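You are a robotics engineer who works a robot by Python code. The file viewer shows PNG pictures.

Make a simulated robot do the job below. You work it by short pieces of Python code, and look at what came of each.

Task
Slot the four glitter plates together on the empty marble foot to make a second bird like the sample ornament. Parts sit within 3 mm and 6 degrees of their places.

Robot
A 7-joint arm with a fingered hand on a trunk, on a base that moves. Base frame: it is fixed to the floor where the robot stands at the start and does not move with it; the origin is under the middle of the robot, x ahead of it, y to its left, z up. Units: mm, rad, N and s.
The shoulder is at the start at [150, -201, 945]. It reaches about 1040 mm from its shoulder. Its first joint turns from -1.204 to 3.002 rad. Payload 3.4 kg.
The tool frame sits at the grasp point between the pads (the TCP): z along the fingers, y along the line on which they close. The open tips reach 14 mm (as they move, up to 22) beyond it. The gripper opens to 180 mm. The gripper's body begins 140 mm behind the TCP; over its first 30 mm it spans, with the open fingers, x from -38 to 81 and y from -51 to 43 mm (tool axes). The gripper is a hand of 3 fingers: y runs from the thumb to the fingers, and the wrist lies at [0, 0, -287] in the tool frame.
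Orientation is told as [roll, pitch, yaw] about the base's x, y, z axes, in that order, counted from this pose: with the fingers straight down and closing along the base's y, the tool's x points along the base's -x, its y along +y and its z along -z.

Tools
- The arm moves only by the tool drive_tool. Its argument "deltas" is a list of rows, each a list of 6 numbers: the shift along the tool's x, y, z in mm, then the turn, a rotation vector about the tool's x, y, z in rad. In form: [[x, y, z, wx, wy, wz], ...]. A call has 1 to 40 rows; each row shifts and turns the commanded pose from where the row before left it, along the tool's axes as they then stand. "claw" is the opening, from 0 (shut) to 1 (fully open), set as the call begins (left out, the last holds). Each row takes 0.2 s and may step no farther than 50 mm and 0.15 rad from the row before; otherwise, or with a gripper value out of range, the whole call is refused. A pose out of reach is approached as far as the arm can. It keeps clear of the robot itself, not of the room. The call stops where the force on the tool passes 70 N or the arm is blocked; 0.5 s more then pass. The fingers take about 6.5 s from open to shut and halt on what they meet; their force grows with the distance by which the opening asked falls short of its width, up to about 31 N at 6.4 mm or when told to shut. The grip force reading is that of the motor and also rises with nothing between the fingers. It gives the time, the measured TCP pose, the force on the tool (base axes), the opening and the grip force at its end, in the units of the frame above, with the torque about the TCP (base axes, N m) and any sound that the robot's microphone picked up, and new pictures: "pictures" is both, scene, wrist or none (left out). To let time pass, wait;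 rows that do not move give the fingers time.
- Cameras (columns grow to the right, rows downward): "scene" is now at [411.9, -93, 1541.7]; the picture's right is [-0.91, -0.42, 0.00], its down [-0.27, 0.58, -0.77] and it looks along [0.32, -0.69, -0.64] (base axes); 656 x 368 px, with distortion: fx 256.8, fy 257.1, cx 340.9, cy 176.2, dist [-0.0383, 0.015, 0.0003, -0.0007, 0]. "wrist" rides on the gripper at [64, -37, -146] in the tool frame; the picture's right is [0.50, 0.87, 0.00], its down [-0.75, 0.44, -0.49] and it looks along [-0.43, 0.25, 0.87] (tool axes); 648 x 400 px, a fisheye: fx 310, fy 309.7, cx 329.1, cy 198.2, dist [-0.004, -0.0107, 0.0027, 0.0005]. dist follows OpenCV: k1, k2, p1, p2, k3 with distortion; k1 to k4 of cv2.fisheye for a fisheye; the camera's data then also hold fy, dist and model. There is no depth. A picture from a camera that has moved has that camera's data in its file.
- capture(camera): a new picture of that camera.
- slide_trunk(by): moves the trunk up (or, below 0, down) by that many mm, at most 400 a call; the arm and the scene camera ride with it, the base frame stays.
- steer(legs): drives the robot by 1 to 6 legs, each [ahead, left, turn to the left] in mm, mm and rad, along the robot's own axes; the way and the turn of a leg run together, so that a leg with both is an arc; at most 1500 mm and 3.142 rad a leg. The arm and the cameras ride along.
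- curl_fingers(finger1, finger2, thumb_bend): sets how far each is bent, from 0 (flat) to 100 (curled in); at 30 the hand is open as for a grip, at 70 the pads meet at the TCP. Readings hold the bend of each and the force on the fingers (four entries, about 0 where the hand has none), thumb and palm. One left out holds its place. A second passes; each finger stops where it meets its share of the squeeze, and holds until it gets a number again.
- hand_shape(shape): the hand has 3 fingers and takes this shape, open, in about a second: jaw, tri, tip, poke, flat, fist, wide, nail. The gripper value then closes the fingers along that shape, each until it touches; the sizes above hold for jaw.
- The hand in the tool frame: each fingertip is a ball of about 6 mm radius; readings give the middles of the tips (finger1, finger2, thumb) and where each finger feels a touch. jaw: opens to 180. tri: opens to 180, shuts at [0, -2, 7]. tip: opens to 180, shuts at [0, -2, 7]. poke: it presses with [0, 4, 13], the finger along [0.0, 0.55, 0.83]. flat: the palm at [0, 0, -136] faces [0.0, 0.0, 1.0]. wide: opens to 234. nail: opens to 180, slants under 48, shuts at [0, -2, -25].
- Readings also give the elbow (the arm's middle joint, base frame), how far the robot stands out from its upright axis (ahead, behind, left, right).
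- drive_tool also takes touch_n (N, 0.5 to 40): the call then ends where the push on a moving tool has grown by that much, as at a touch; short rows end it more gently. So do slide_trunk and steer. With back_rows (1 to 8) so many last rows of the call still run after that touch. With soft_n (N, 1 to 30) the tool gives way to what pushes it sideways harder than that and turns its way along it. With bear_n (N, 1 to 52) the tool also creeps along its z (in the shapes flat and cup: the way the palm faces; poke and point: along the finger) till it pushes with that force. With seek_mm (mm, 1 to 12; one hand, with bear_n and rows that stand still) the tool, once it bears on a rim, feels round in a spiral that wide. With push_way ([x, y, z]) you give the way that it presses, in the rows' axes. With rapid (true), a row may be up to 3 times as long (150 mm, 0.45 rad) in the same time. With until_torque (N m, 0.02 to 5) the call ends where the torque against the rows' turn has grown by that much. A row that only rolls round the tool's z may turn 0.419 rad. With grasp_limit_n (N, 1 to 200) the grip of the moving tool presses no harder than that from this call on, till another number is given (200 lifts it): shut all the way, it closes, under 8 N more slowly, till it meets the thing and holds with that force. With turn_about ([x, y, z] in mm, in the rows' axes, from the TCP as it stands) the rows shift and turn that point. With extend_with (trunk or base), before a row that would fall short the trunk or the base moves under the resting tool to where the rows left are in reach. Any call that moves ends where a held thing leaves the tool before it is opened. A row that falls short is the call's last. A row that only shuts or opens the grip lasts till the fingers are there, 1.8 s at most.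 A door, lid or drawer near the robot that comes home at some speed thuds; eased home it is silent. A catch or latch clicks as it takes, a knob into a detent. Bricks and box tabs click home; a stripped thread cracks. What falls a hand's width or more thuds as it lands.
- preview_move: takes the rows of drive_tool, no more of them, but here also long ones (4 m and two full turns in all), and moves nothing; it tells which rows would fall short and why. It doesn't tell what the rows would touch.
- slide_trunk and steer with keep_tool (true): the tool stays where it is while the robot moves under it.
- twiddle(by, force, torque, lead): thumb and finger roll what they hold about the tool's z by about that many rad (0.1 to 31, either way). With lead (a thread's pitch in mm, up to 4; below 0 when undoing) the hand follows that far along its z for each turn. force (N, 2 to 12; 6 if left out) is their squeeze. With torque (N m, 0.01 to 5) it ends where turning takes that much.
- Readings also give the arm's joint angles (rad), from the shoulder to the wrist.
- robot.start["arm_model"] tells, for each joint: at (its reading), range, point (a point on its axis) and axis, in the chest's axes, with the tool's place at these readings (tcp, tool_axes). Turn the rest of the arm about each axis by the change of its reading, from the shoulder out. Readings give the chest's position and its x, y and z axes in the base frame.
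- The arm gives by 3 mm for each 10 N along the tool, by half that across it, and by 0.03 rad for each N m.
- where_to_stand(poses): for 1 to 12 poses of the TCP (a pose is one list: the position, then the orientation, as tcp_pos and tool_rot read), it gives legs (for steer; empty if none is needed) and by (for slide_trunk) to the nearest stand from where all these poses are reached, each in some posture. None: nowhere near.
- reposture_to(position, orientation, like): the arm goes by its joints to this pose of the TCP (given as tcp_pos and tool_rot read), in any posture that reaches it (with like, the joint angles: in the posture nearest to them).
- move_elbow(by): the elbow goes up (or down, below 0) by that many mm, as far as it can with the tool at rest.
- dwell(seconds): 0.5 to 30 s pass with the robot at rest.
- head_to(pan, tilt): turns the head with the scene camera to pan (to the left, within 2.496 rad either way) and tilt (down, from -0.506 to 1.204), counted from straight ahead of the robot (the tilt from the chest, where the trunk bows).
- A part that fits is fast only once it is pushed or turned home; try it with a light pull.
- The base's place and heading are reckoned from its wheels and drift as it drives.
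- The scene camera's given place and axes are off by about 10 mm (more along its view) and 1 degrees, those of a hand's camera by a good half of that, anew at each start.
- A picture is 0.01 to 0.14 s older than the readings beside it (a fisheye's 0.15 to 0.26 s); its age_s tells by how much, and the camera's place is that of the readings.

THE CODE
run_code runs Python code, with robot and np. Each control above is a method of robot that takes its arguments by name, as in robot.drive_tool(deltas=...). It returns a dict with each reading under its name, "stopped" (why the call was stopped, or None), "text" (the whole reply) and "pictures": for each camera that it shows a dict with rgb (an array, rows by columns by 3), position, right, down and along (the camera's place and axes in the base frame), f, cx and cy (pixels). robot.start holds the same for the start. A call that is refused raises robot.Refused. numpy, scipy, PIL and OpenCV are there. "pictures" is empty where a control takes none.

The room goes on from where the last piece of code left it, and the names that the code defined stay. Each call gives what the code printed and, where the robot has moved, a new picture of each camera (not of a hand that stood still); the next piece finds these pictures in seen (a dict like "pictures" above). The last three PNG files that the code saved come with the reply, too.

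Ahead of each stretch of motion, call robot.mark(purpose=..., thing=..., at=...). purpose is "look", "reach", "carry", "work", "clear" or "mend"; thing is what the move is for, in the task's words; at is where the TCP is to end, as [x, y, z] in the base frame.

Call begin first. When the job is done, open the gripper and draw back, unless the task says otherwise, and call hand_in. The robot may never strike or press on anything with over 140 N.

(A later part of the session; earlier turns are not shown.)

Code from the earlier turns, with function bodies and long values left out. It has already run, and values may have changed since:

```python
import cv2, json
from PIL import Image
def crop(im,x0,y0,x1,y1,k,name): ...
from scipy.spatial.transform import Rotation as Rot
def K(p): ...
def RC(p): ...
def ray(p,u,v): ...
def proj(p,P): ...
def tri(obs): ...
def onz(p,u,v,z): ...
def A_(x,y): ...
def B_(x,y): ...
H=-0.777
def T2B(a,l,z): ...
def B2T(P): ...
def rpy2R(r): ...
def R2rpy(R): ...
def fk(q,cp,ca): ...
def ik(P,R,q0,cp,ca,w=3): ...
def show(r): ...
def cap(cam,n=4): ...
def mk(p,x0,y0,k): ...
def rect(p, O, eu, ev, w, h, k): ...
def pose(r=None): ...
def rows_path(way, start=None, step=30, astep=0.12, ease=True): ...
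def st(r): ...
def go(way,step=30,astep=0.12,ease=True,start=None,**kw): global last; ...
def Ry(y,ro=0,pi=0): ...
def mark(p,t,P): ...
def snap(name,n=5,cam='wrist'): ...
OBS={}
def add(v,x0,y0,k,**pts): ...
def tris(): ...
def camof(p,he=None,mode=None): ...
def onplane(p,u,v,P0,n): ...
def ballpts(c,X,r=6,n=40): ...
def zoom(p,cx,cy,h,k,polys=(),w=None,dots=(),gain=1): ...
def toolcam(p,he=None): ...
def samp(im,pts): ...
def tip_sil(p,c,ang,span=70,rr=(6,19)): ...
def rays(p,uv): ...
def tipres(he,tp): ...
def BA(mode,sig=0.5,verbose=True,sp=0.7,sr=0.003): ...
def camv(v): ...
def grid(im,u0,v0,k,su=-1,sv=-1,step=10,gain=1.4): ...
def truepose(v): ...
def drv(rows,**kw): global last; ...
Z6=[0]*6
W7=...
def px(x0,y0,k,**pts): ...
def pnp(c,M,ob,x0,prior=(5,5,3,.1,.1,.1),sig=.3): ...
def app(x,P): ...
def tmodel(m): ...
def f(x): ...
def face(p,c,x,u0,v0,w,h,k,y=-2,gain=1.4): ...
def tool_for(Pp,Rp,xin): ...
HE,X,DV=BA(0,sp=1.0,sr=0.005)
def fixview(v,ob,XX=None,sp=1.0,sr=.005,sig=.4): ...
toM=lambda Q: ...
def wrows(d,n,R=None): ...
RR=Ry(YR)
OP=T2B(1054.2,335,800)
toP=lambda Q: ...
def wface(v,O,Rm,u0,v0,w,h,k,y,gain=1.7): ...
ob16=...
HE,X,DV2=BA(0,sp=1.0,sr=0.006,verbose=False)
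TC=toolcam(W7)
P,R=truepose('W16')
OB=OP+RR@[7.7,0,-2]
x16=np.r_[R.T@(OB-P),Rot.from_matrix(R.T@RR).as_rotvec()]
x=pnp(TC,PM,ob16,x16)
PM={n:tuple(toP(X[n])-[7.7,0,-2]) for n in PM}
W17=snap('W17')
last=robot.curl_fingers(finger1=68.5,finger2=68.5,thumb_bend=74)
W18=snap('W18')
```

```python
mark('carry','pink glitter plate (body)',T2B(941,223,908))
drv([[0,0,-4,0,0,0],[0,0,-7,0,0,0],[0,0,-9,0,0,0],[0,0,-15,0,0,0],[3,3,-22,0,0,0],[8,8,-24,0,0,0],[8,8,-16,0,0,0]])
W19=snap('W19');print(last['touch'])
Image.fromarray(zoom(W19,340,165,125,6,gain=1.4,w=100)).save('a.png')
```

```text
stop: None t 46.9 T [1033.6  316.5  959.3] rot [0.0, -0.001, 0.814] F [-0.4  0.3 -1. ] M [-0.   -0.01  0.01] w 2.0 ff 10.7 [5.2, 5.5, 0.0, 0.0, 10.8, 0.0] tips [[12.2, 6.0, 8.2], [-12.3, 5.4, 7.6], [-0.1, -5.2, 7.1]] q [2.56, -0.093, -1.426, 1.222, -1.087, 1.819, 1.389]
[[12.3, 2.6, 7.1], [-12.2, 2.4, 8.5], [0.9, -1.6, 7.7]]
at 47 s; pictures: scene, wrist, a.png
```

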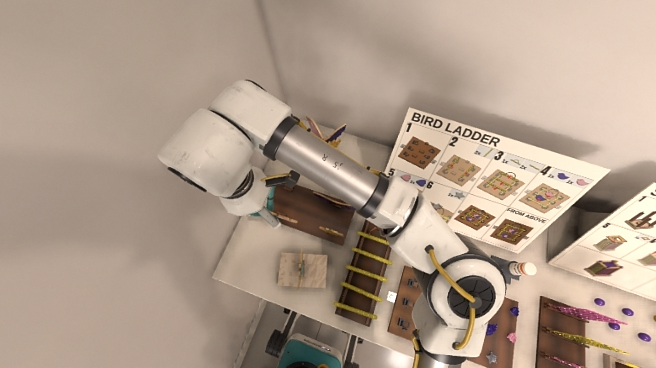

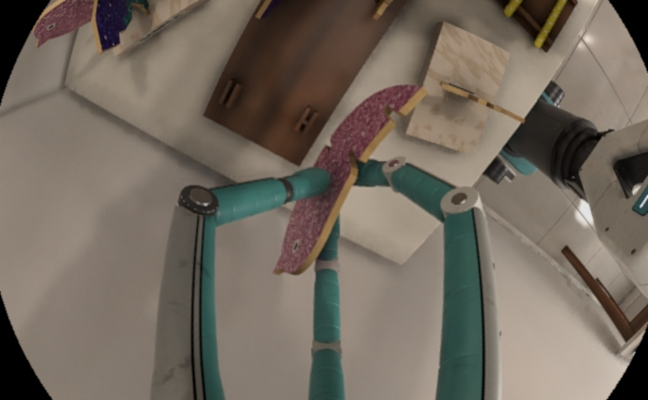

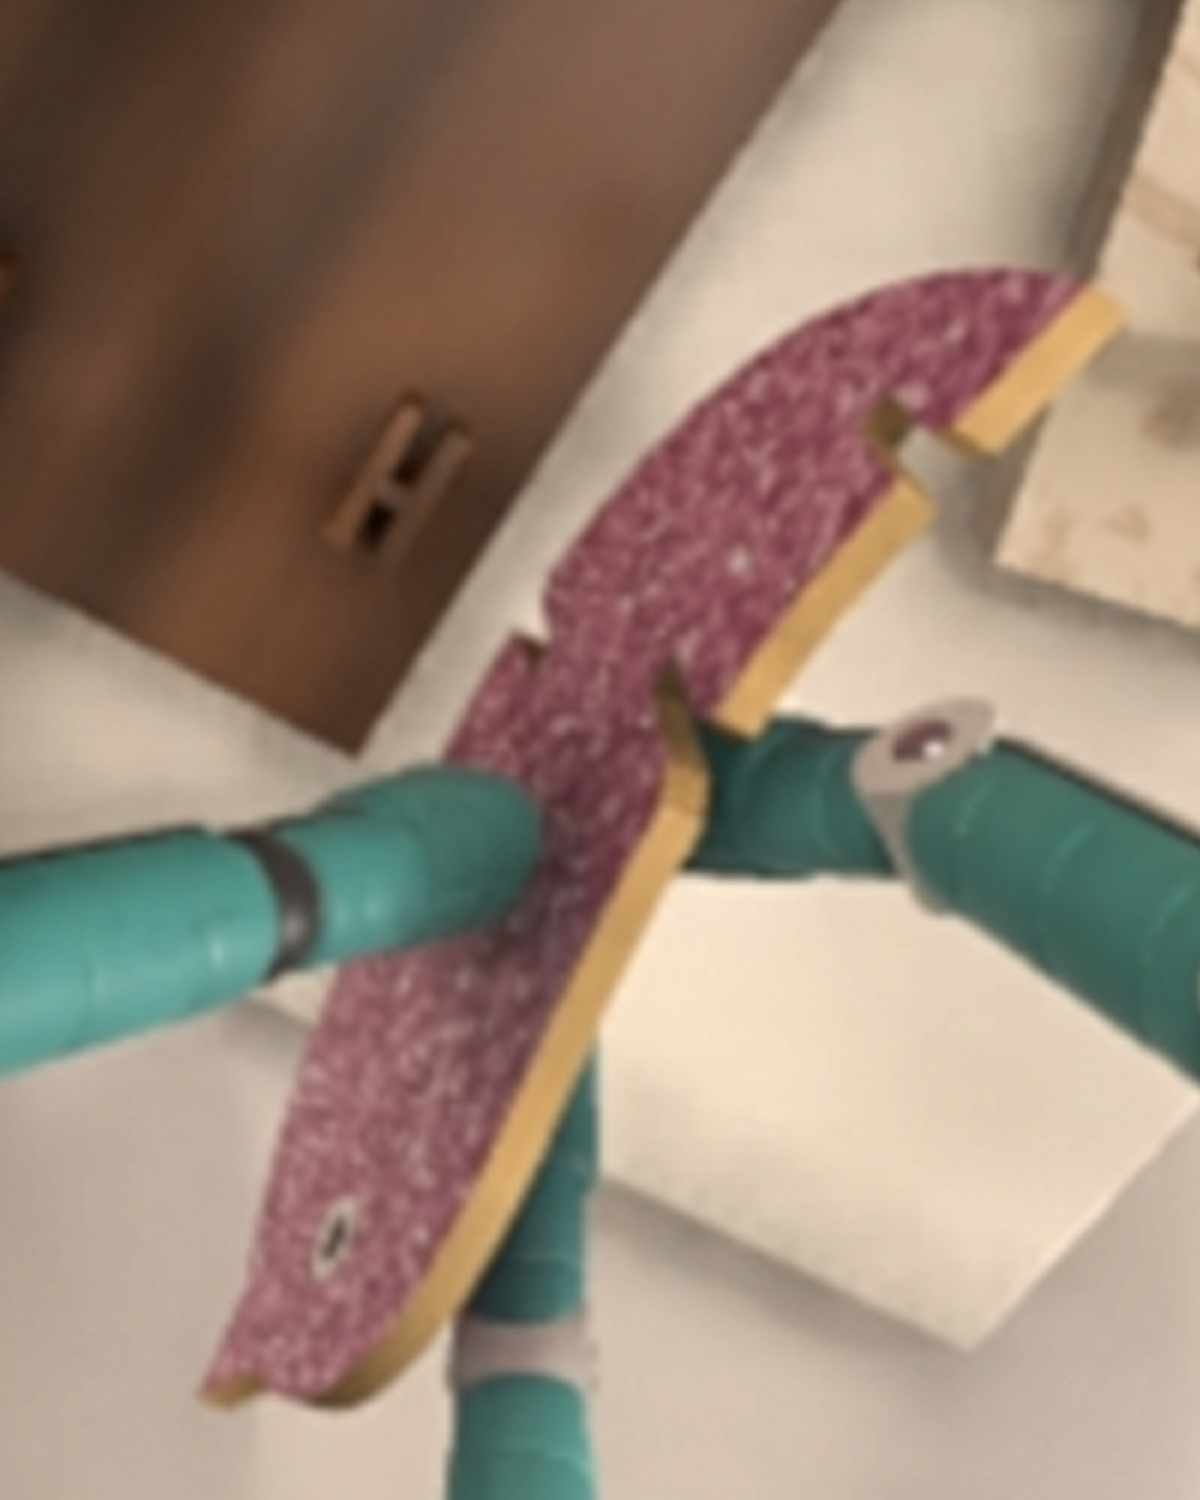

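```python
PM.update(bsT=(0,-2,-18),bsH=(-3.6,-2,0),bsA=(3.6,-2,0))
ob19=px(240,40,6,tail=(1111,296),tsA=(974,441),tsB=(918,497),wsA=(737,729),wsB=(682,810),eyeB=(335,1237),beak=(207,1402),bsT=(540,659),bsH=(513,631))
x19=pnp(TC,PM,ob19,x16);print(app(x19,[-7.7,0,-55]))
a_=face(W19,TC,x19,-90,-100,170,110,6,gain=1.5);b_=wface('W7',OB,RR,-90,-100,170,110,6,-2)
Image.fromarray(np.vstack([a_,b_])).save('a.png')
Image.fromarray(zoom(W19,465,90,75,7,gain=1.3,w=70)).save('b.png')
```

```text
pose [ 7.87  -2.864 60.501  0.076  0.     0.007] sd [0.227 0.183 0.321 0.003 0.003 0.002] res [ 0.  -0.1  0.3 -0.3 -0.   0.3 -0.1  0.2 -0.2 -0.1 -0.2 -0.3  0.3 -0.  -0.1  0.5 -0.  -0.2]
[0.143 1.244 5.659]
at 47 s; pictures: a.png, b.png
```

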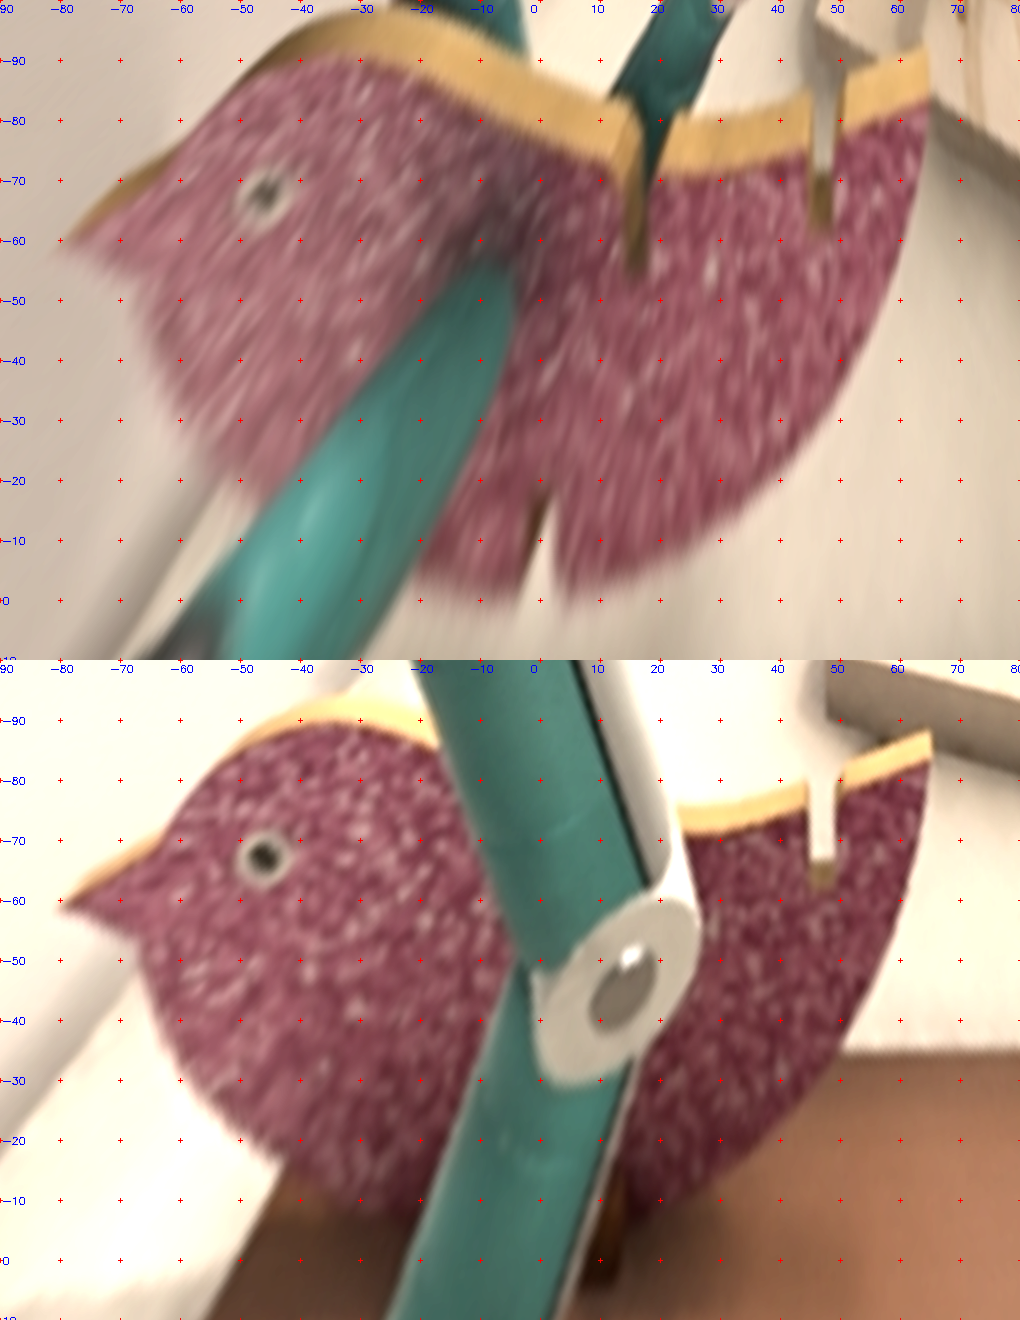

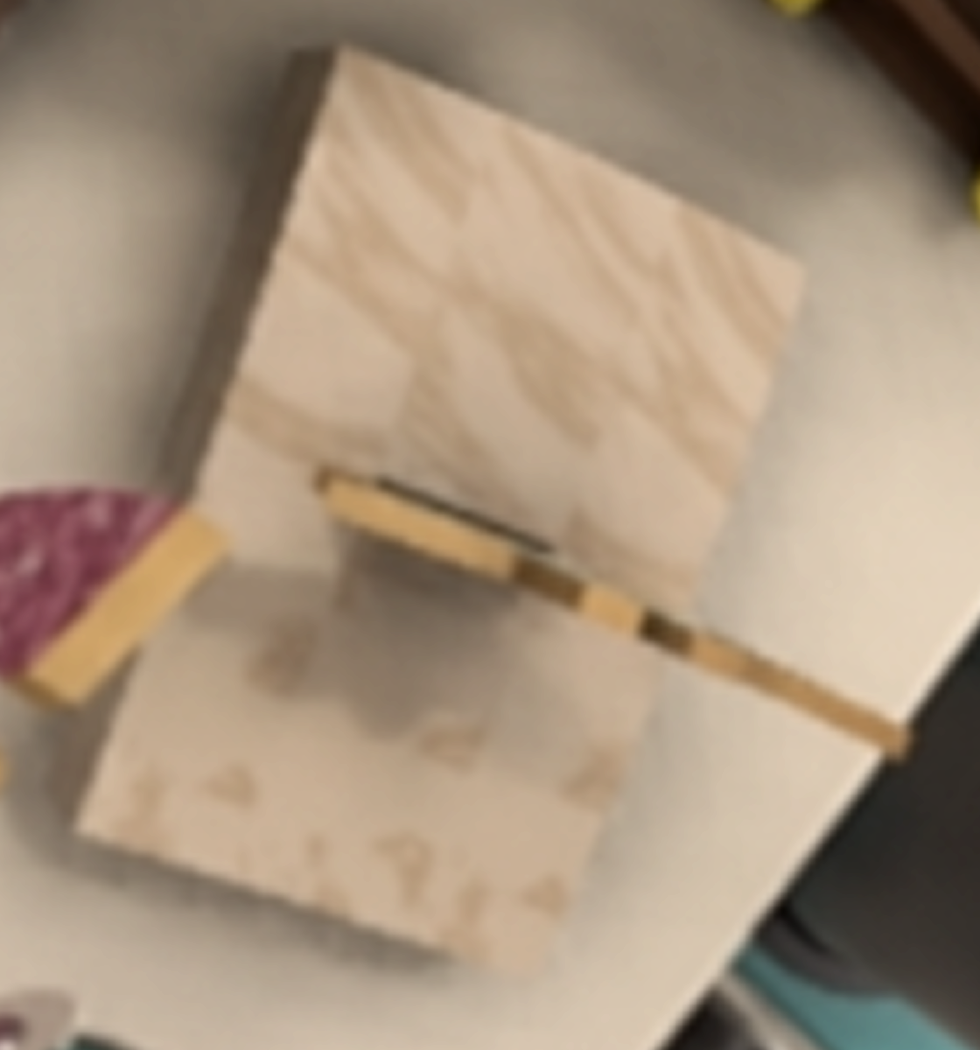

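```python
add('W19',395,15,7,mFR=(338,43),mNR=(807,262),mFL=(75,832),mNL=(538,982),mtL=(328,497),mtR=(907,743),mpL=(583,598))
HE,X,DV2=BA(0,sp=1.0,sr=0.006,verbose=False);DV.update(DV2);TC=toolcam(W7)
for n in('mtL','mtR','mpL','mpR','mfL','mFR','mFL','mNR','mNL'):print(n,B2T(X[n]).round(1))
FK_=(X['mtL']+X['mtR']+X['mpL']+X['mpR'])/4;FK_[2]=881.3;d=X['mtL']-X['mtR'];YM=np.arctan2(d[1],d[0]);print(B2T(FK_),YM-H)
RM=Ry(YM);RB=Ry(YM+np.pi/2)
x19=pnp(TC,PM,ob19,x19)
P1,R1=tool_for(FK_+[0,0,8],RB,x19)
go([(P1+T2B(12,12,11),R1),(P1,R1)],start=truepose('W19'),step=20,astep=.08)
W20=snap('W20')
Image.fromarray(zoom(W20,340,165,125,6,gain=1.4,w=100)).save('a.png')
```

```text
mode 0 cost 102.6 he [ 3.473 -3.616 -4.522] [ -0.635  11.926 -11.951] sd [0.741 0.615 1.47  2.988 2.497 1.333] tips [-0.168 -0.616  0.038  0.859 -0.093  0.384  0.421]
  W1 [-0.5  0.3  0.1] [-2.5  0.8  4.1] rms 0.49
  W2 [-0.5  0.3 -0.4] [-3.3 -0.   2.2] rms 0.44
  W3 [-0.  -0.1 -1.6] [ 1.3  7.5 -4.4] rms 0.38
  W4 [-1.4 -1.5  0.6] [ -2.5   1.8 -17.7] rms 0.38
  W5 [-0.1 -0.7  2.2] [ 1.2 -0.5 -1.3] rms 0.33
  W6 [0.6 1.2 0.9] [1.4 1.1 1.3] rms 0.33
  W7 [ 1.2  0.9 -1.7] [-1.7  0.2 -0.8] rms 0.15
  W9 [ 0.   1.1 -0.4] [ 3.1 -0.3  2.4] rms 0.2
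  W10 [ 0.5 -0.6  0.7] [-3.1  2.9  2.9] rms 0.38
  W14 [ 0.3 -1.1 -1.4] [-3.9 -0.2  3.4] rms 0.19
  W15 [-2.2 -0.8  0.3] [-0.7  4.  -4. ] rms 0.33
  W16 [0.8 0.5 1.7] [4.7 1.5 1.9] rms 0.24
  W19 [ 0.5  0.  -0.6] [ 1.5 -1.9 -2.1] rms 0.22
mtL [985.5 228.  875.4]
mtR [901.5 201.9 876.1]
mpL [955.2 218.6 882.1]
mpR [932.2 211.9 880.9]
mfL [965.7 223.1 818. ]
mFR [998.7 169.7 818.2]
mFL [963.8 284.  817.1]
mNR [922.6 145.3 817.9]
mNL [887.1 260.  817.3]
[943.604 215.096 881.3  ] 0.30131299019769736
pose [ 7.949 -2.937 60.312  0.076  0.     0.007] sd [0.227 0.183 0.321 0.003 0.003 0.002] res [ 0.1 -0.1  0.3 -0.3 -0.   0.3 -0.1  0.2 -0.2 -0.1 -0.2 -0.3  0.3  0.  -0.1  0.5 -0.  -0.2]
stop: None t 49.2 T [943.6 221.6 952.2] rot [0.076, 0.002, 1.101] F [ 0.1 -0.4 -0.5] M [-0.06  0.   -0.01] w 2.0 ff 10.9 [5.4, 5.5, 0.1, 0.0, 10.9, 0.0] tips [[12.2, 6.0, 8.2], [-12.3, 5.4, 7.6], [-0.1, -5.2, 7.1]] q [2.548, 0.126, -1.361, 1.646, -0.948, 1.796, 1.337]
at 49 s; pictures: scene, wrist, a.png
```

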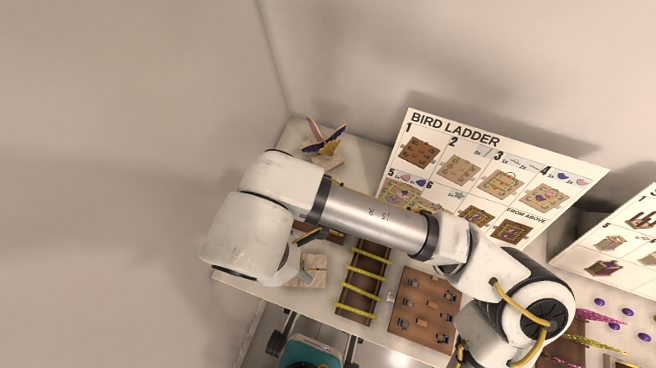

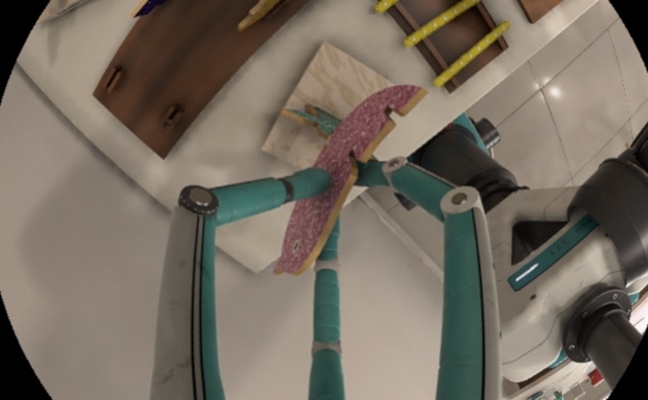

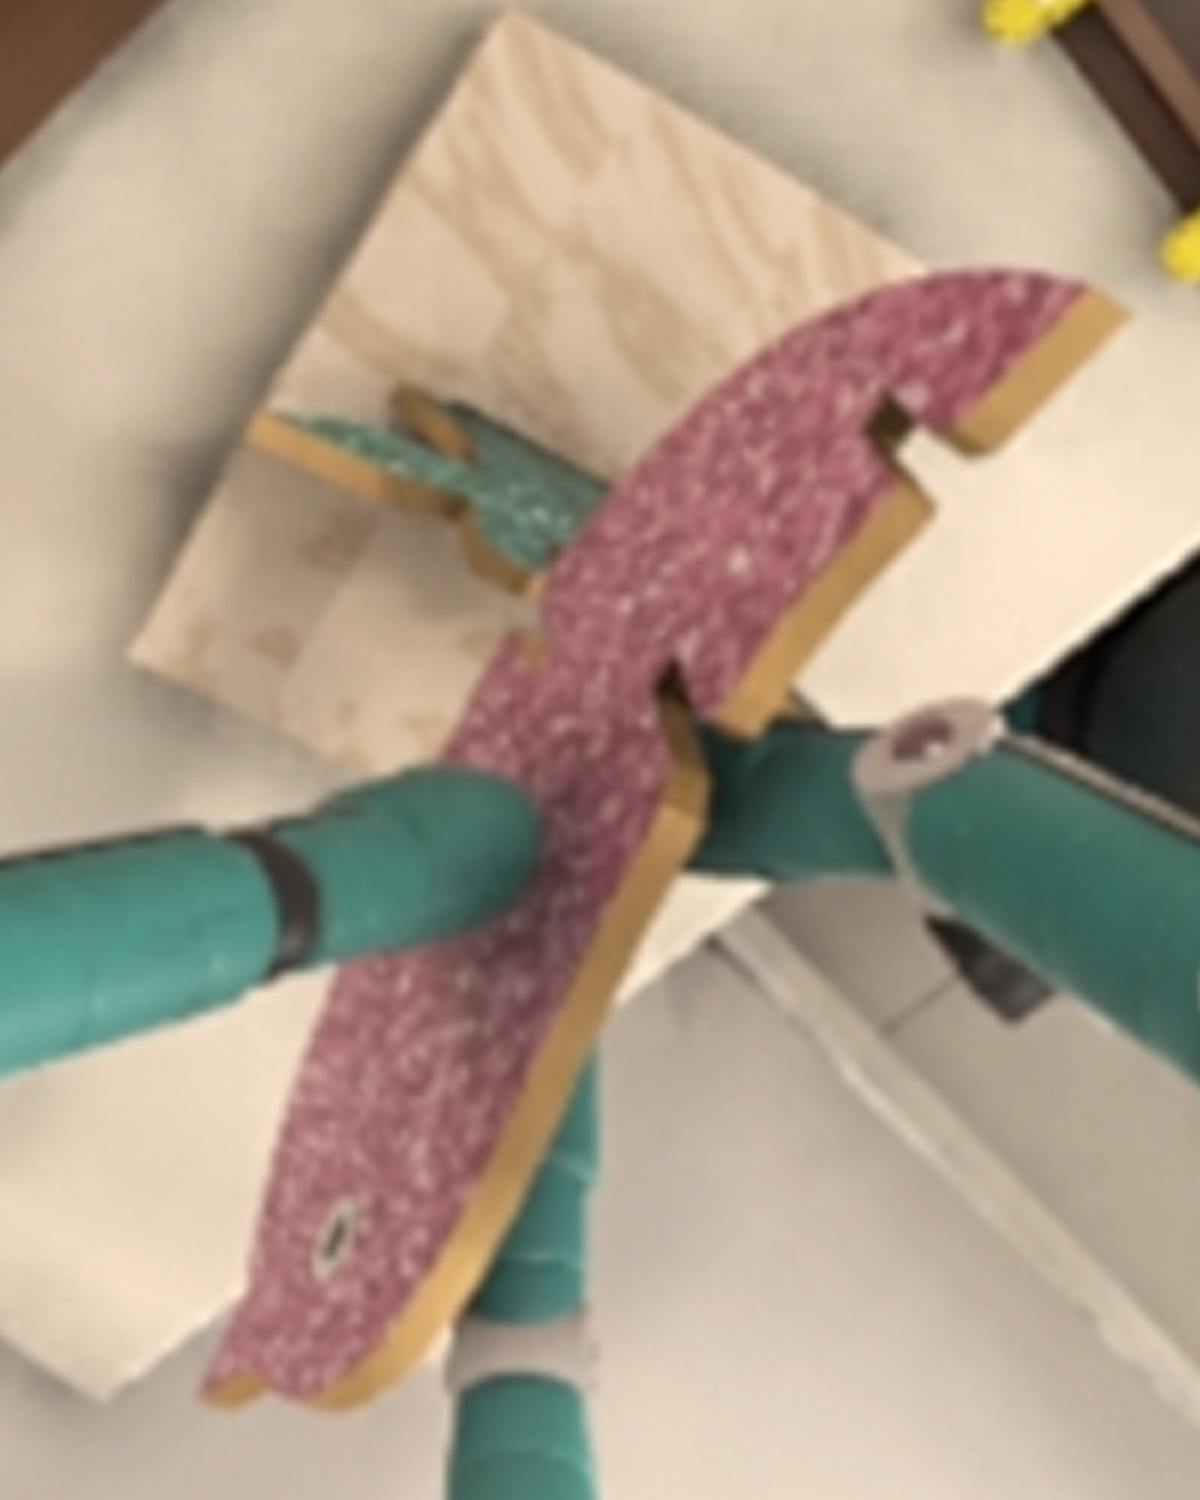

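```python
ob20=px(240,40,6,tail=(1112,298),tsA=(975,442),tsB=(919,498),wsA=(738,730),wsB=(683,811),eyeB=(336,1238),beak=(208,1403),bsT=(539,659),bsH=(512,631))
x20=pnp(TC,PM,ob20,x19)
fixview('W20',px(240,40,6,mFR=(508,5),mFL=(127,659),mtL=(252,424),mfL=(396,390),mpL=(474,552)))
toB=lambda Q:(np.array(Q)-FK_)@RB
P,R=truepose('W20');Rp=R@Rot.from_rotvec(x20[3:]).as_matrix()
print('rot',Rot.from_matrix(RB.T@Rp).as_rotvec(),'mouth',toB(P+R@x20[:3]))
q=camv('W20');q['rgb']=W20['rgb']
def tealpoly(y):return FK_+np.array([[-43.8,y,5.6],[-25,y,9.5],[-12,y,18],[-11.9,y,0],[-3.7,y,0],[-2.3,y,3],[-2.3,y,19]])@RM.T
sl=np.array([[-10,-2,-.8],[-3.6,-2,0],[-2.3,-2,-3],[-2.3,-2,-18],[2.3,-2,-18],[2.3,-2,-3],[3.6,-2,0],[10,-2,-2]])
Image.fromarray(np.hstack([zoom(W20,315,130,35,11,gain=1.4),zoom(W20,315,130,35,11,[proj(q,tealpoly(-2)),proj(q,tealpoly(2)),proj(TC,app(x20,sl))],gain=1.4)])).save('a.png')
```

```text
pose [ 7.88  -3.07  60.312  0.08  -0.     0.006] sd [0.227 0.184 0.321 0.003 0.003 0.002] res [ 0.1 -0.2  0.3 -0.3 -0.1  0.4 -0.1  0.2 -0.2 -0.1 -0.1 -0.3  0.3 -0.  -0.1  0.6 -0.1 -0.2]
W20 [ 2.019  2.16  -0.525] [ 3.987 -4.895 -0.691] [-0.1 -0.   0.4 -0.7 -0.3 -0.5 -0.6  0.7  0.2  0.5]
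rot [ 0.01  -0.     0.001] mouth [ 0.187 -3.394 -9.994]
at 49 s; pictures: a.png
```

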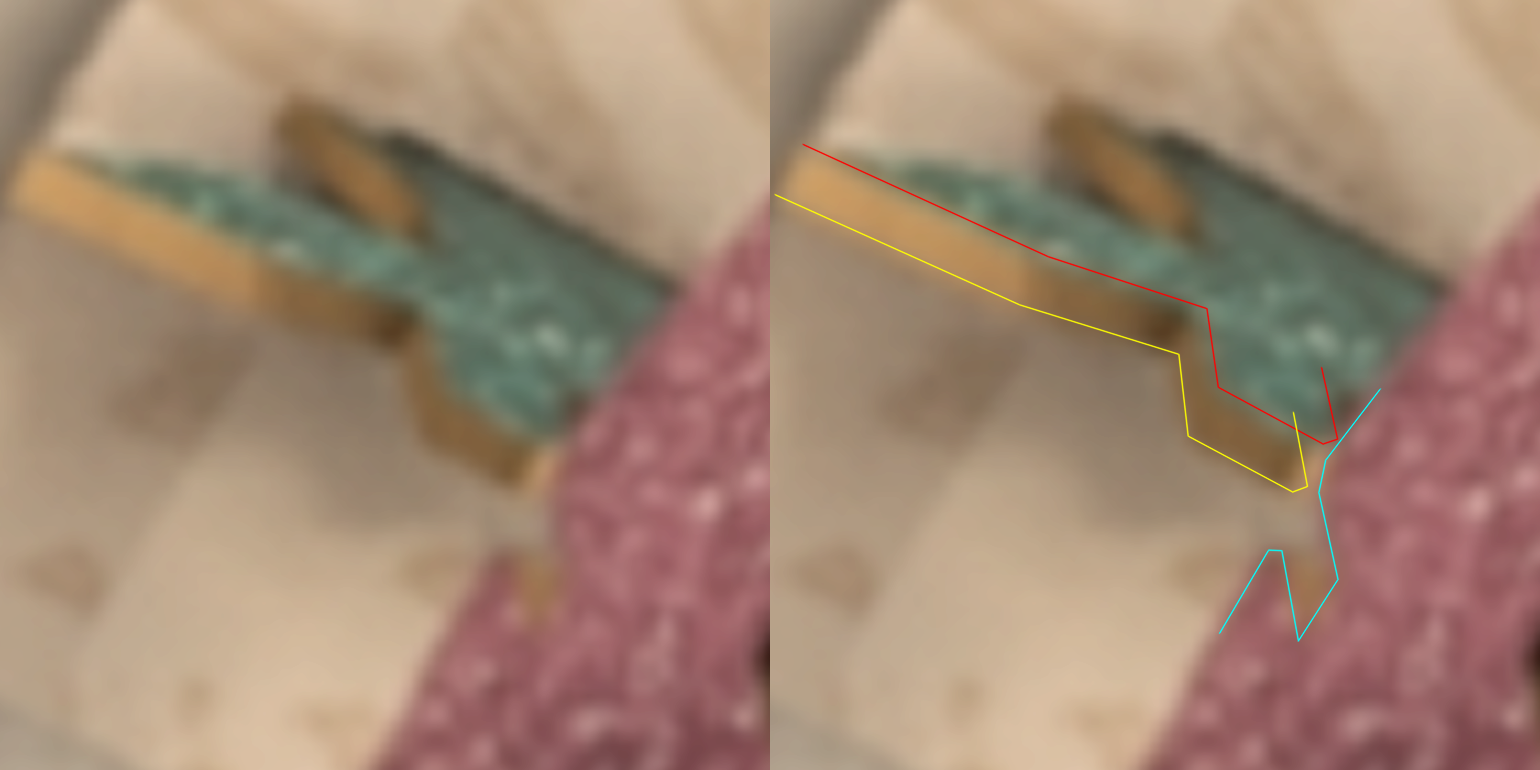

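```python
P1,R1=tool_for(FK_+RB@[0,-.35,-2.5],RB,x20)
go([(P1,R1)],start=truepose('W20'),step=4,astep=.05)
W21=snap('W21')
def track(p0,p1,ob,guess=None,h=9):
    # follow points from picture p0 into p1 by patch matching
    out={};k=4
    for n,uv in ob.items():
        g=np.array(guess[n] if guess else uv,float);s_=7
        def patch(p,c,hh):
            t=np.arange(-hh*k,hh*k+1)/k;U,V=np.meshgrid(c[0]+t,c[1]+t);return cv2.remap(p['rgb'],U.astype(np.float32),V.astype(np.float32),cv2.INTER_CUBIC)
        m=cv2.matchTemplate(patch(p1,g,h+s_),patch(p0,uv,h),cv2.TM_CCOEFF_NORMED);j,i=np.unravel_index(m.argmax(),m.shape)
        out[n]=tuple(g+np.array([i,j])/k-s_);print(n,(np.array(out[n])-g).round(2),round(float(m.max()),2),end='; ')
    print();return out
sc20=px(240,40,6,mFR=(508,5),mFL=(127,659),mtL=(252,424),mfL=(396,390),mpL=(474,552))
DV['W21']=DV['W20'].copy();sc21=track(W20,W21,sc20,{n:proj(camv('W21'),X[n])[0] for n in sc20},h=6)
ob21=track(W20,W21,ob20,h=6)
fixview('W21',sc21);x21=pnp(TC,PM,ob21,x20)
P,R=truepose('W21');Rp=R@Rot.from_rotvec(x21[3:]).as_matrix()
print('rot',Rot.from_matrix(RB.T@Rp).as_rotvec(),'mouth',toB(P+R@x21[:3]),toB(P+R@x20[:3]))
q=camv('W21')
Image.fromarray(np.hstack([zoom(W21,315,130,35,11,gain=1.4),zoom(W21,315,130,35,11,[proj(q,tealpoly(-2)),proj(q,tealpoly(2)),proj(TC,app(x20,sl))],gain=1.4)])).save('a.png')
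```

```text
stop: None t 50.5 T [941.6 222.1 942.5] rot [0.088, 0.001, 1.102] F [-0.3  0.3 -0.2] M [-0.04  0.02  0.02] w 2.0 ff 10.3 [5.3, 5.5, 0.0, 0.0, 10.7, 0.1] tips [[12.2, 6.0, 8.2], [-12.3, 5.4, 7.6], [-0.1, -5.2, 7.1]] q [2.532, 0.127, -1.368, 1.663, -0.948, 1.785, 1.346]
mFR [-3.25  0.  ] 0.98; mFL [-3.    0.75] 0.97; mtL [-3.25  0.5 ] 0.97; mfL [-1.75 -0.75] 0.96; mpL [-3.5  0. ] 0.85; 
tail [0. 0.] 0.99; tsA [0. 0.] 1.0; tsB [ 0. -0.] 1.0; wsA [0. 0.] 1.0; wsB [0. 0.] 1.0; eyeB [0. 0.] 1.0; beak [0. 0.] 1.0; bsT [0. 0.] 0.7; bsH [-1.    1.75] 0.75; 
W21 [ 0.649  0.59  -0.583] [ 2.49  -2.124 -2.232] [ 0.2 -0.1  0.5 -0.6 -0.  -0.3 -1.   0.8  0.3  0.1]
pose [ 6.877 -2.912 61.166  0.082 -0.012  0.01 ] sd [0.228 0.184 0.32  0.003 0.003 0.002] res [-0.1 -0.   0.3 -0.2 -0.1  0.4  0.   0.1  0.  -0.3 -0.1 -0.3  0.1  0.3 -0.5  1.2  0.4 -1.1]
rot [-0.003 -0.012  0.006] mouth [-0.84   1.334  0.581] [ 0.162  1.099 -0.257]
at 51 s; pictures: scene, wrist, a.png
```

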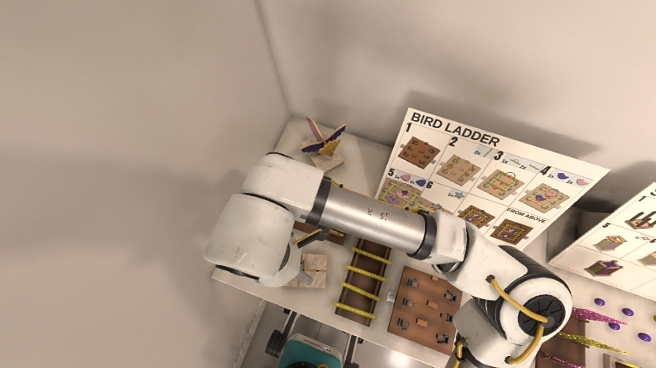

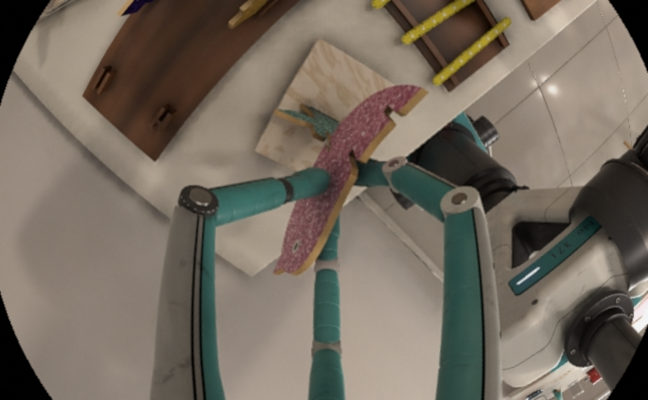

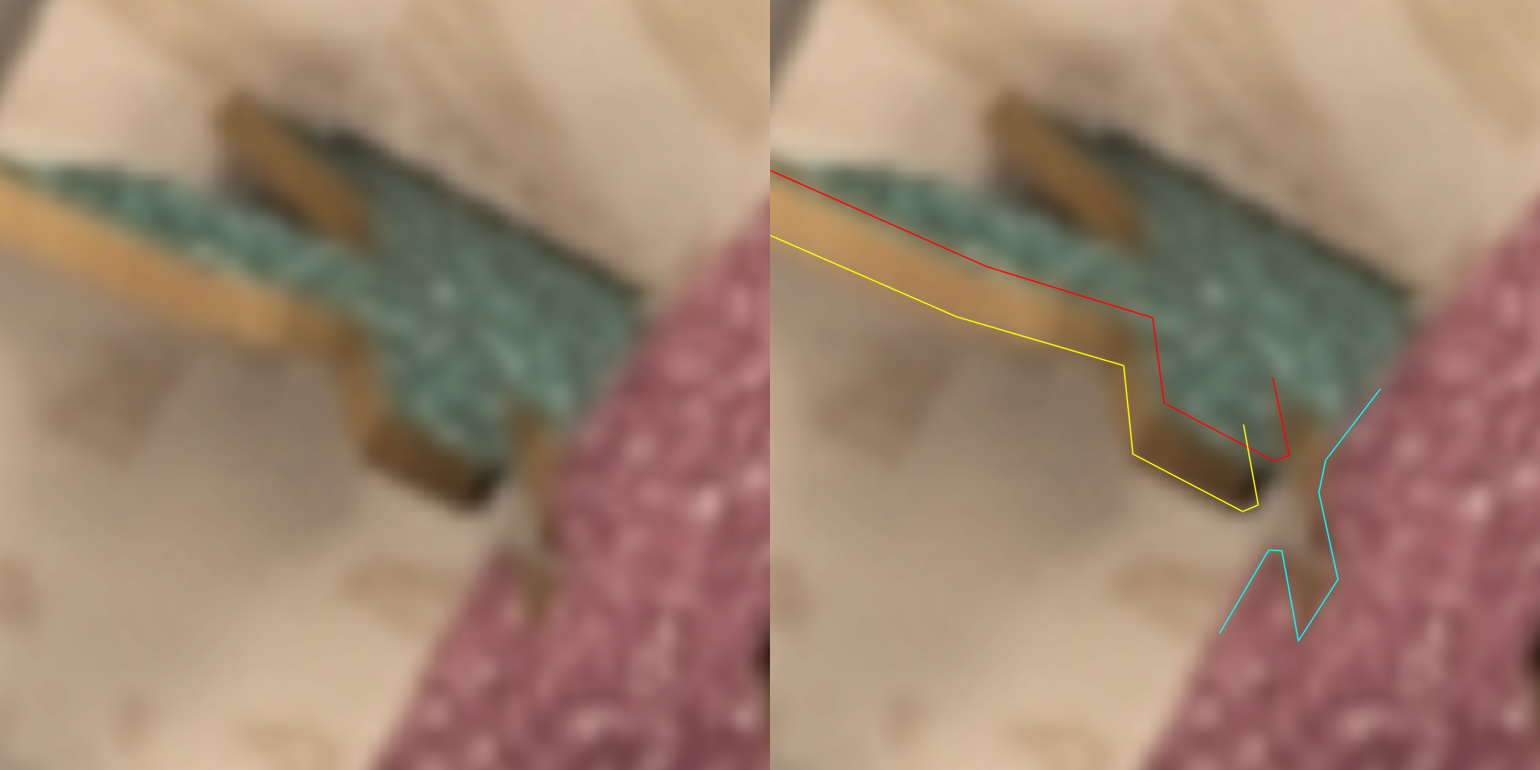

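```python
mark('work','pink glitter plate (body)',pose()[0]+[0,0,-37])
drv(wrows(RB@[-.1,-1.1,0],1)+wrows([0,0,-6],4)+wrows([0,0,-27],9)+wrows([0,0,-8],4),touch_n=3.5)
W22=snap('W22');print(last['touch'])
Image.fromarray(zoom(W22,340,165,125,6,gain=1.4,w=100)).save('a.png')
```

```text
stop: stopped in row 18: the force on the tool changed by as much as was asked; the commanded pose now lies on the row's line, as far along as the tool got t 54.8 T [941.9 221.6 906.3] rot [0.088, 0.001, 1.102] F [-1.4  0.6  0.2] M [-0.02  0.02  0.02] w 1.9 ff 11.3 [5.6, 5.7, 0.0, 0.0, 11.3, 0.0] tips [[12.2, 6.0, 8.2], [-12.3, 5.4, 7.6], [0.8, -5.3, 6.1]] q [2.482, 0.134, -1.401, 1.73, -0.997, 1.73, 1.368]
[[11.4, 2.3, 8.3], [-11.8, 2.5, 7.9], [0.2, -1.5, 7.2]]
at 55 s; pictures: scene, wrist, a.png
```

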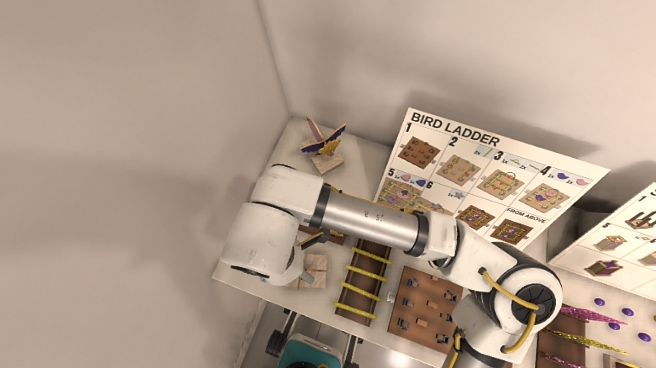

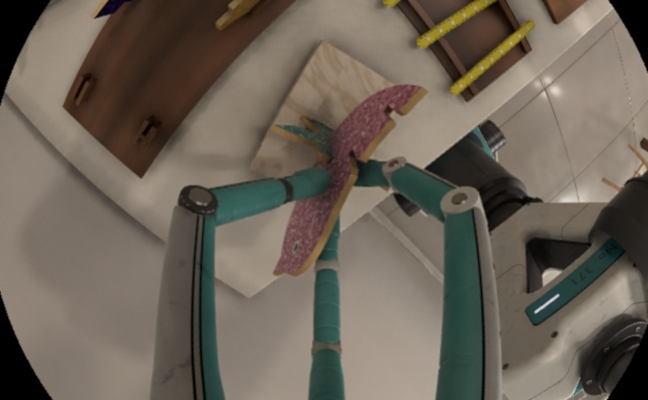

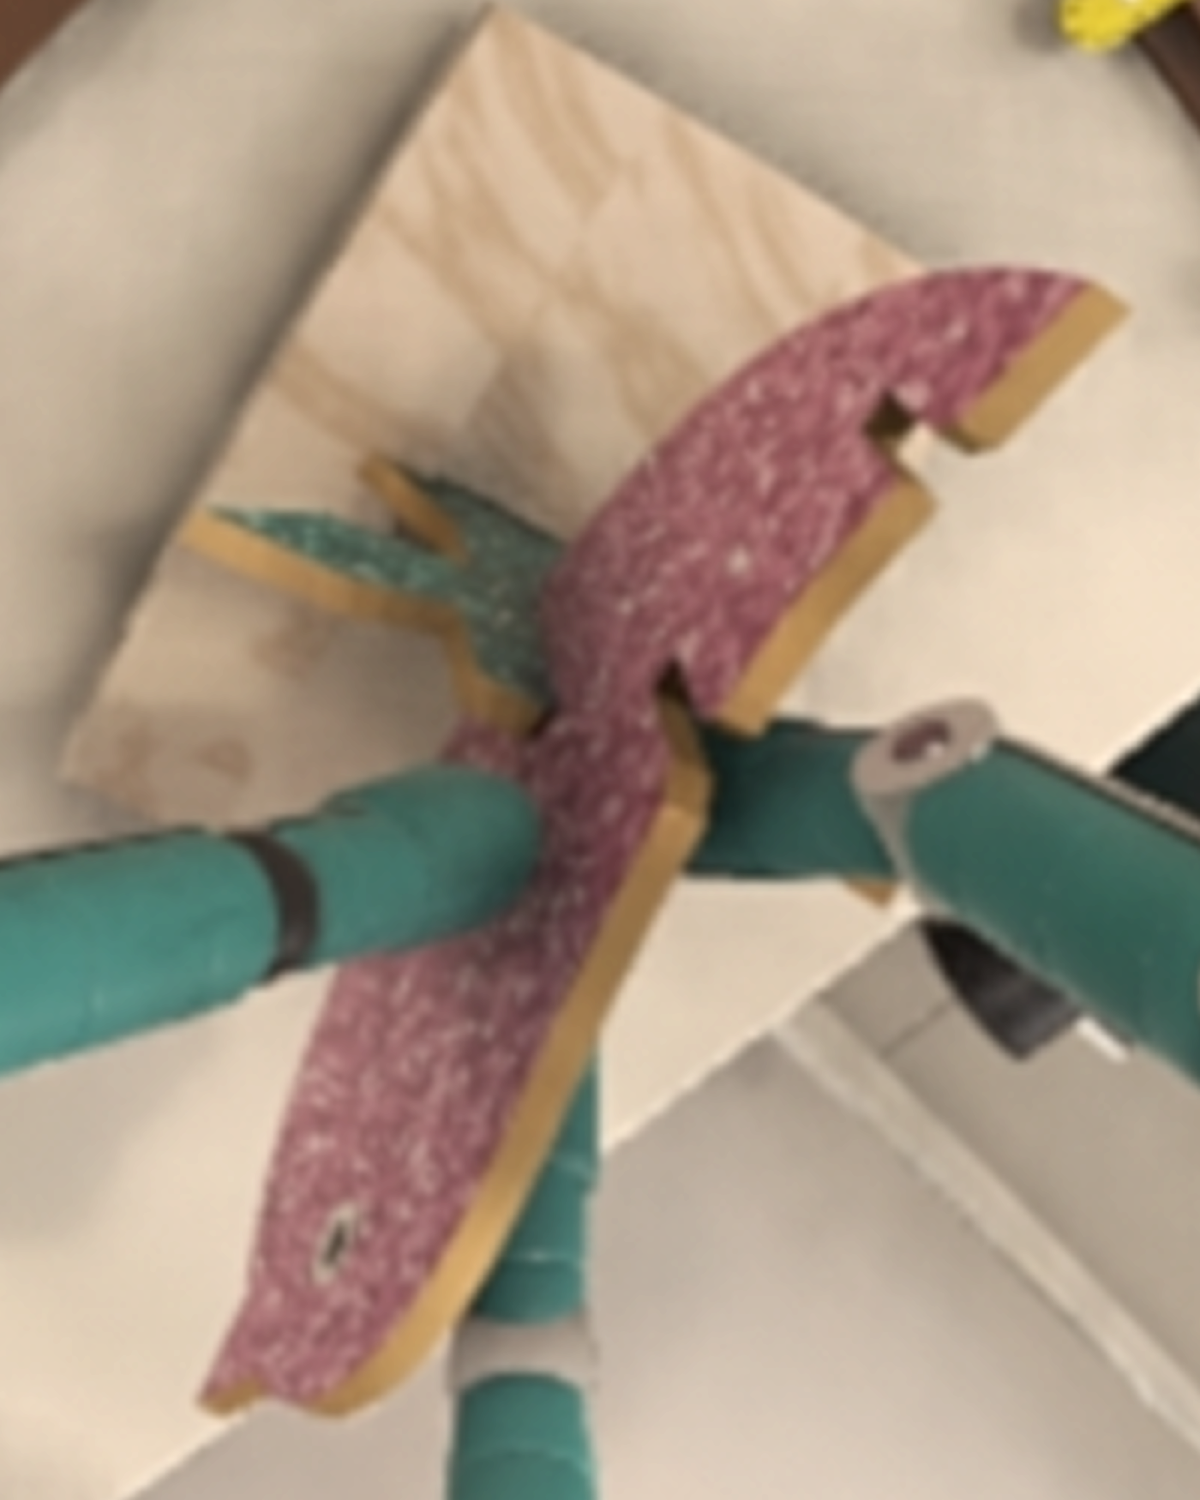

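```python
drv(wrows([0,0,-6],6),touch_n=9)
Fz=last['force'][2];print(last['text'].split('\n')[-2:])
W23=snap('W23')
drv(wrows([0,0,1.0+0.3*max(Fz,0)],2)+[Z6]*3);print(last.get('mean force'))
W24=snap('W24')
top=['tail','tsA','tsB','wsA','wsB','eyeB','beak']
o22=track(W20,W22,{n:ob20[n] for n in top},h=6);o23=track(W20,W23,{n:ob20[n] for n in top},h=6);o24=track(W20,W24,{n:ob20[n] for n in top},h=6)
Image.fromarray(zoom(W24,340,165,125,6,gain=1.4,w=100)).save('a.png')
```

```text
stop: stopped in row 6: the force on the tool changed by as much as was asked; the commanded pose now lies on the row's line, as far along as the tool got t 56.8 T [942.8 222.4 904.7] rot [0.088, 0.001, 1.102] F [-0.8 -0.1  1.9] M [-0.02 -0.01 -0.01] w 1.3 ff 12.3 [5.7, 6.0, 0.0, 0.0, 12.2, 0.0] tips [[11.6, 5.8, 7.1], [-10.6, 6.0, 8.4], [0.8, -5.3, 6.1]] q [2.48, 0.133, -1.401, 1.73, -0.998, 1.728, 1.37]
['head pan, tilt: [0.353, 1.199]', "stopped in row 6: the force on the tool changed by as much as was asked; the commanded pose now lies on the row's line, as far along as the tool got"]
stop: None t 57.9 T [942.7 222.1 905. ] rot [0.088, 0.001, 1.102] F [0.5 1.1 0.7] M [-0.03  0.    0.02] w 1.4 ff 11.4 [5.7, 6.0, 0.1, 0.1, 11.9, 0.1] tips [[11.6, 5.8, 7.1], [-10.6, 6.0, 8.4], [0.8, -5.3, 6.1]] q [2.482, 0.133, -1.401, 1.731, -0.998, 1.728, 1.37]
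[0.39, 0.23, 0.36]
tail [ 0.5 -0.5] 0.87; tsA [ 0.  -0.5] 0.99; tsB [ 0.  -0.5] 0.99; wsA [ 0.25 -0.25] 0.99; wsB [ 0.25 -0.25] 1.0; eyeB [0. 1.] 0.93; beak [0.   0.75] 0.89; 
tail [2.  1.5] 0.85; tsA [1.   1.25] 1.0; tsB [1.   1.25] 0.99; wsA [0.75 1.75] 0.99; wsB [0.5 1.5] 0.97; eyeB [0.   1.75] 0.95; beak [0.25 1.5 ] 0.88; 
tail [1.75 0.75] 0.87; tsA [1.   0.75] 0.99; tsB [1.   0.75] 0.99; wsA [0.75 1.25] 0.99; wsB [0.75 1.  ] 0.98; eyeB [0. 2.] 0.91; beak [0.25 1.5 ] 0.86;
at 58 s; pictures: scene, wrist, a.png
```

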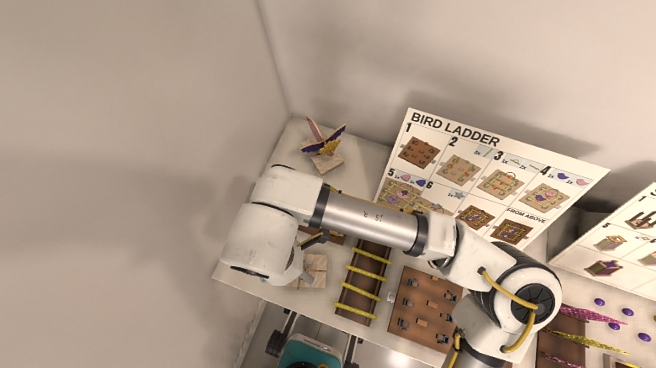

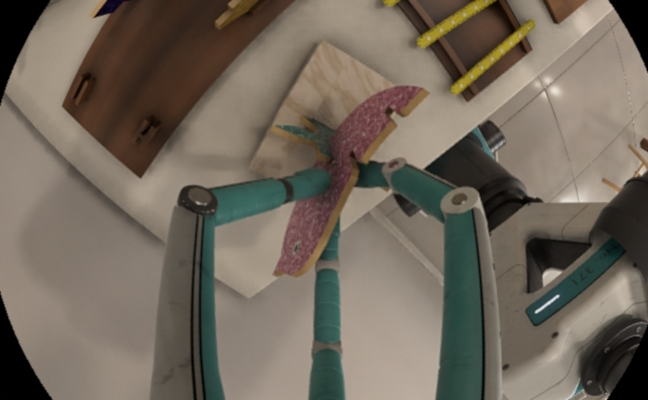

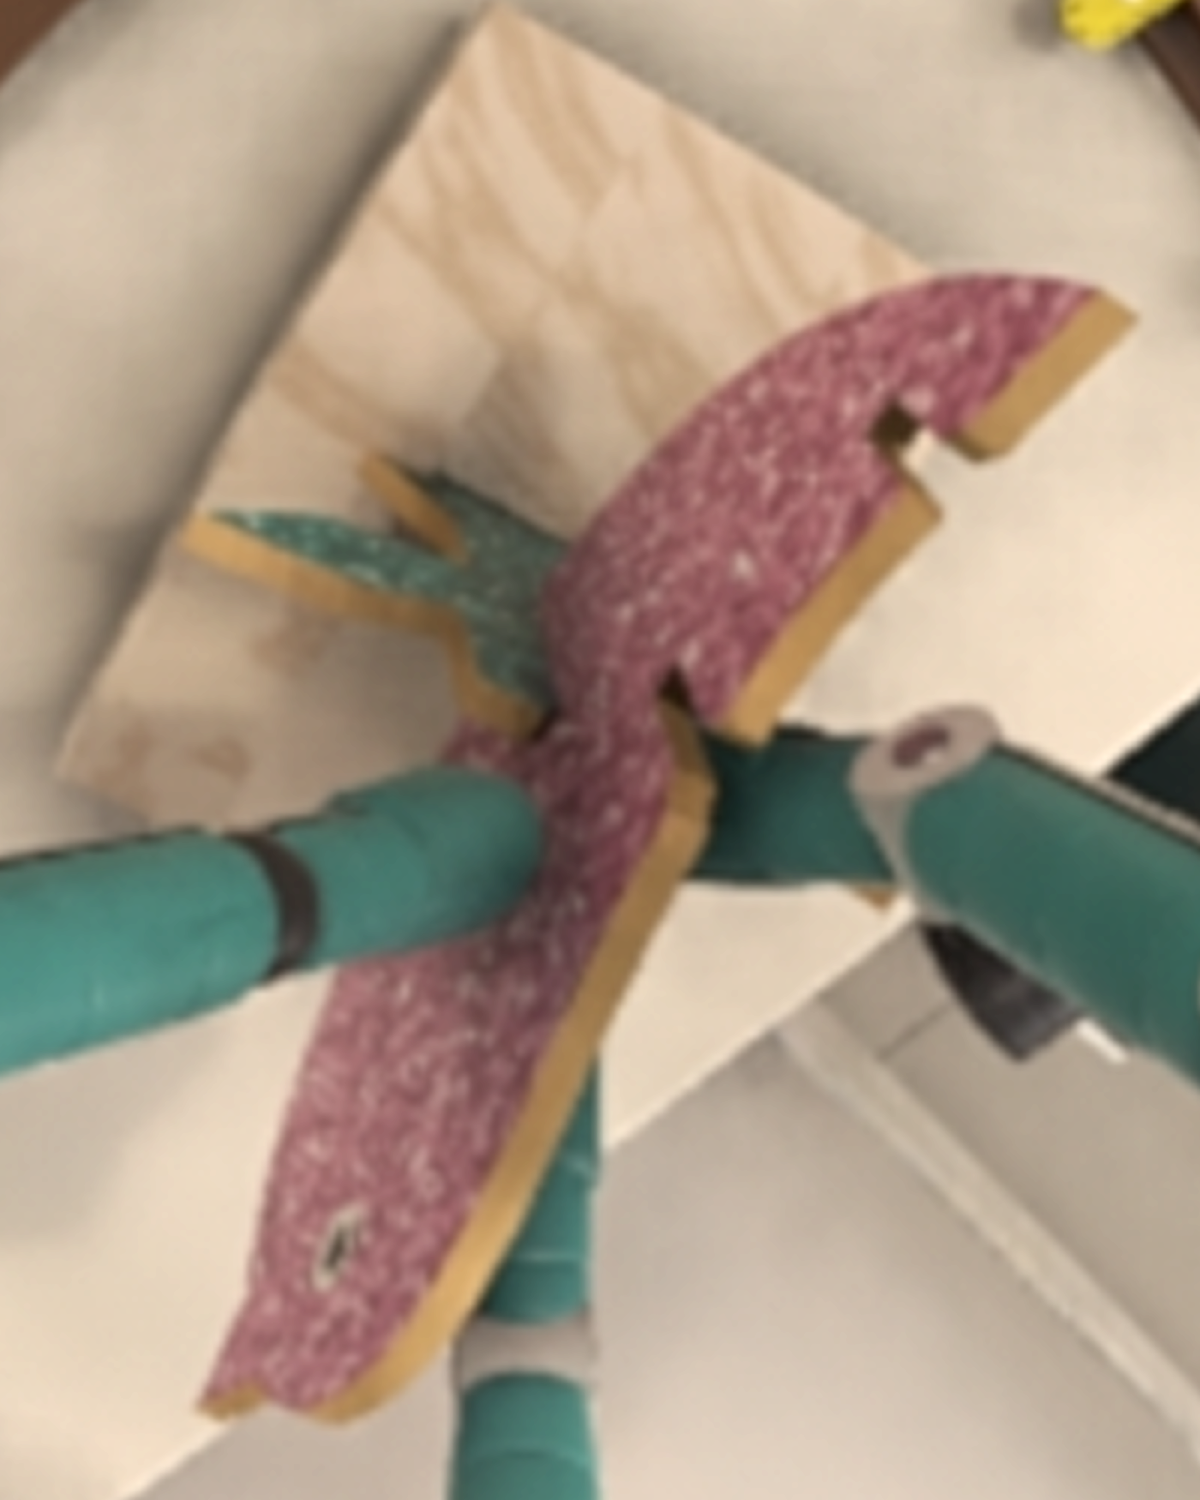

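```python
drv(wrows([0,0,1.3],1)+[Z6]*3);print(last.get('mean force'))
W25=snap('W25');o25=track(W24,W25,o24,h=6)
sc24=px(240,40,6,mFR=(498,2),mFL=(55,778),mtL=(189,527),mfL=(365,460),mpL=(468,692));sc25=track(W24,W25,sc24,h=6)
```

```text
stop: None t 58.8 T [941.8 221.1 905.7] rot [0.088, 0.001, 1.102] F [ 0.7  0.1 -0.9] M [-0.01 -0.01 -0.02] w 1.4 ff 11.4 [5.7, 5.9, 0.0, 0.0, 11.6, 0.1] tips [[11.6, 5.8, 7.1], [-10.6, 6.0, 8.4], [0.8, -5.3, 6.1]] q [2.482, 0.134, -1.4, 1.73, -0.997, 1.731, 1.368]
[-0.02, 0.18, -0.19]
tail [-0.5  -0.75] 1.0; tsA [-0.25 -0.5 ] 1.0; tsB [-0.25 -0.5 ] 0.99; wsA [-0.25 -0.5 ] 1.0; wsB [-0.25 -0.5 ] 1.0; eyeB [-0.25 -0.25] 0.93; beak [-0.25  0.  ] 1.0; 
mFR [0.5 0.5] 0.97; mFL [0.5 0. ] 0.97; mtL [0.5 0. ] 0.99; mfL [0.25 0.25] 0.99; mpL [ 0.   -0.25] 0.98;
at 59 s; pictures: scene, wrist
```

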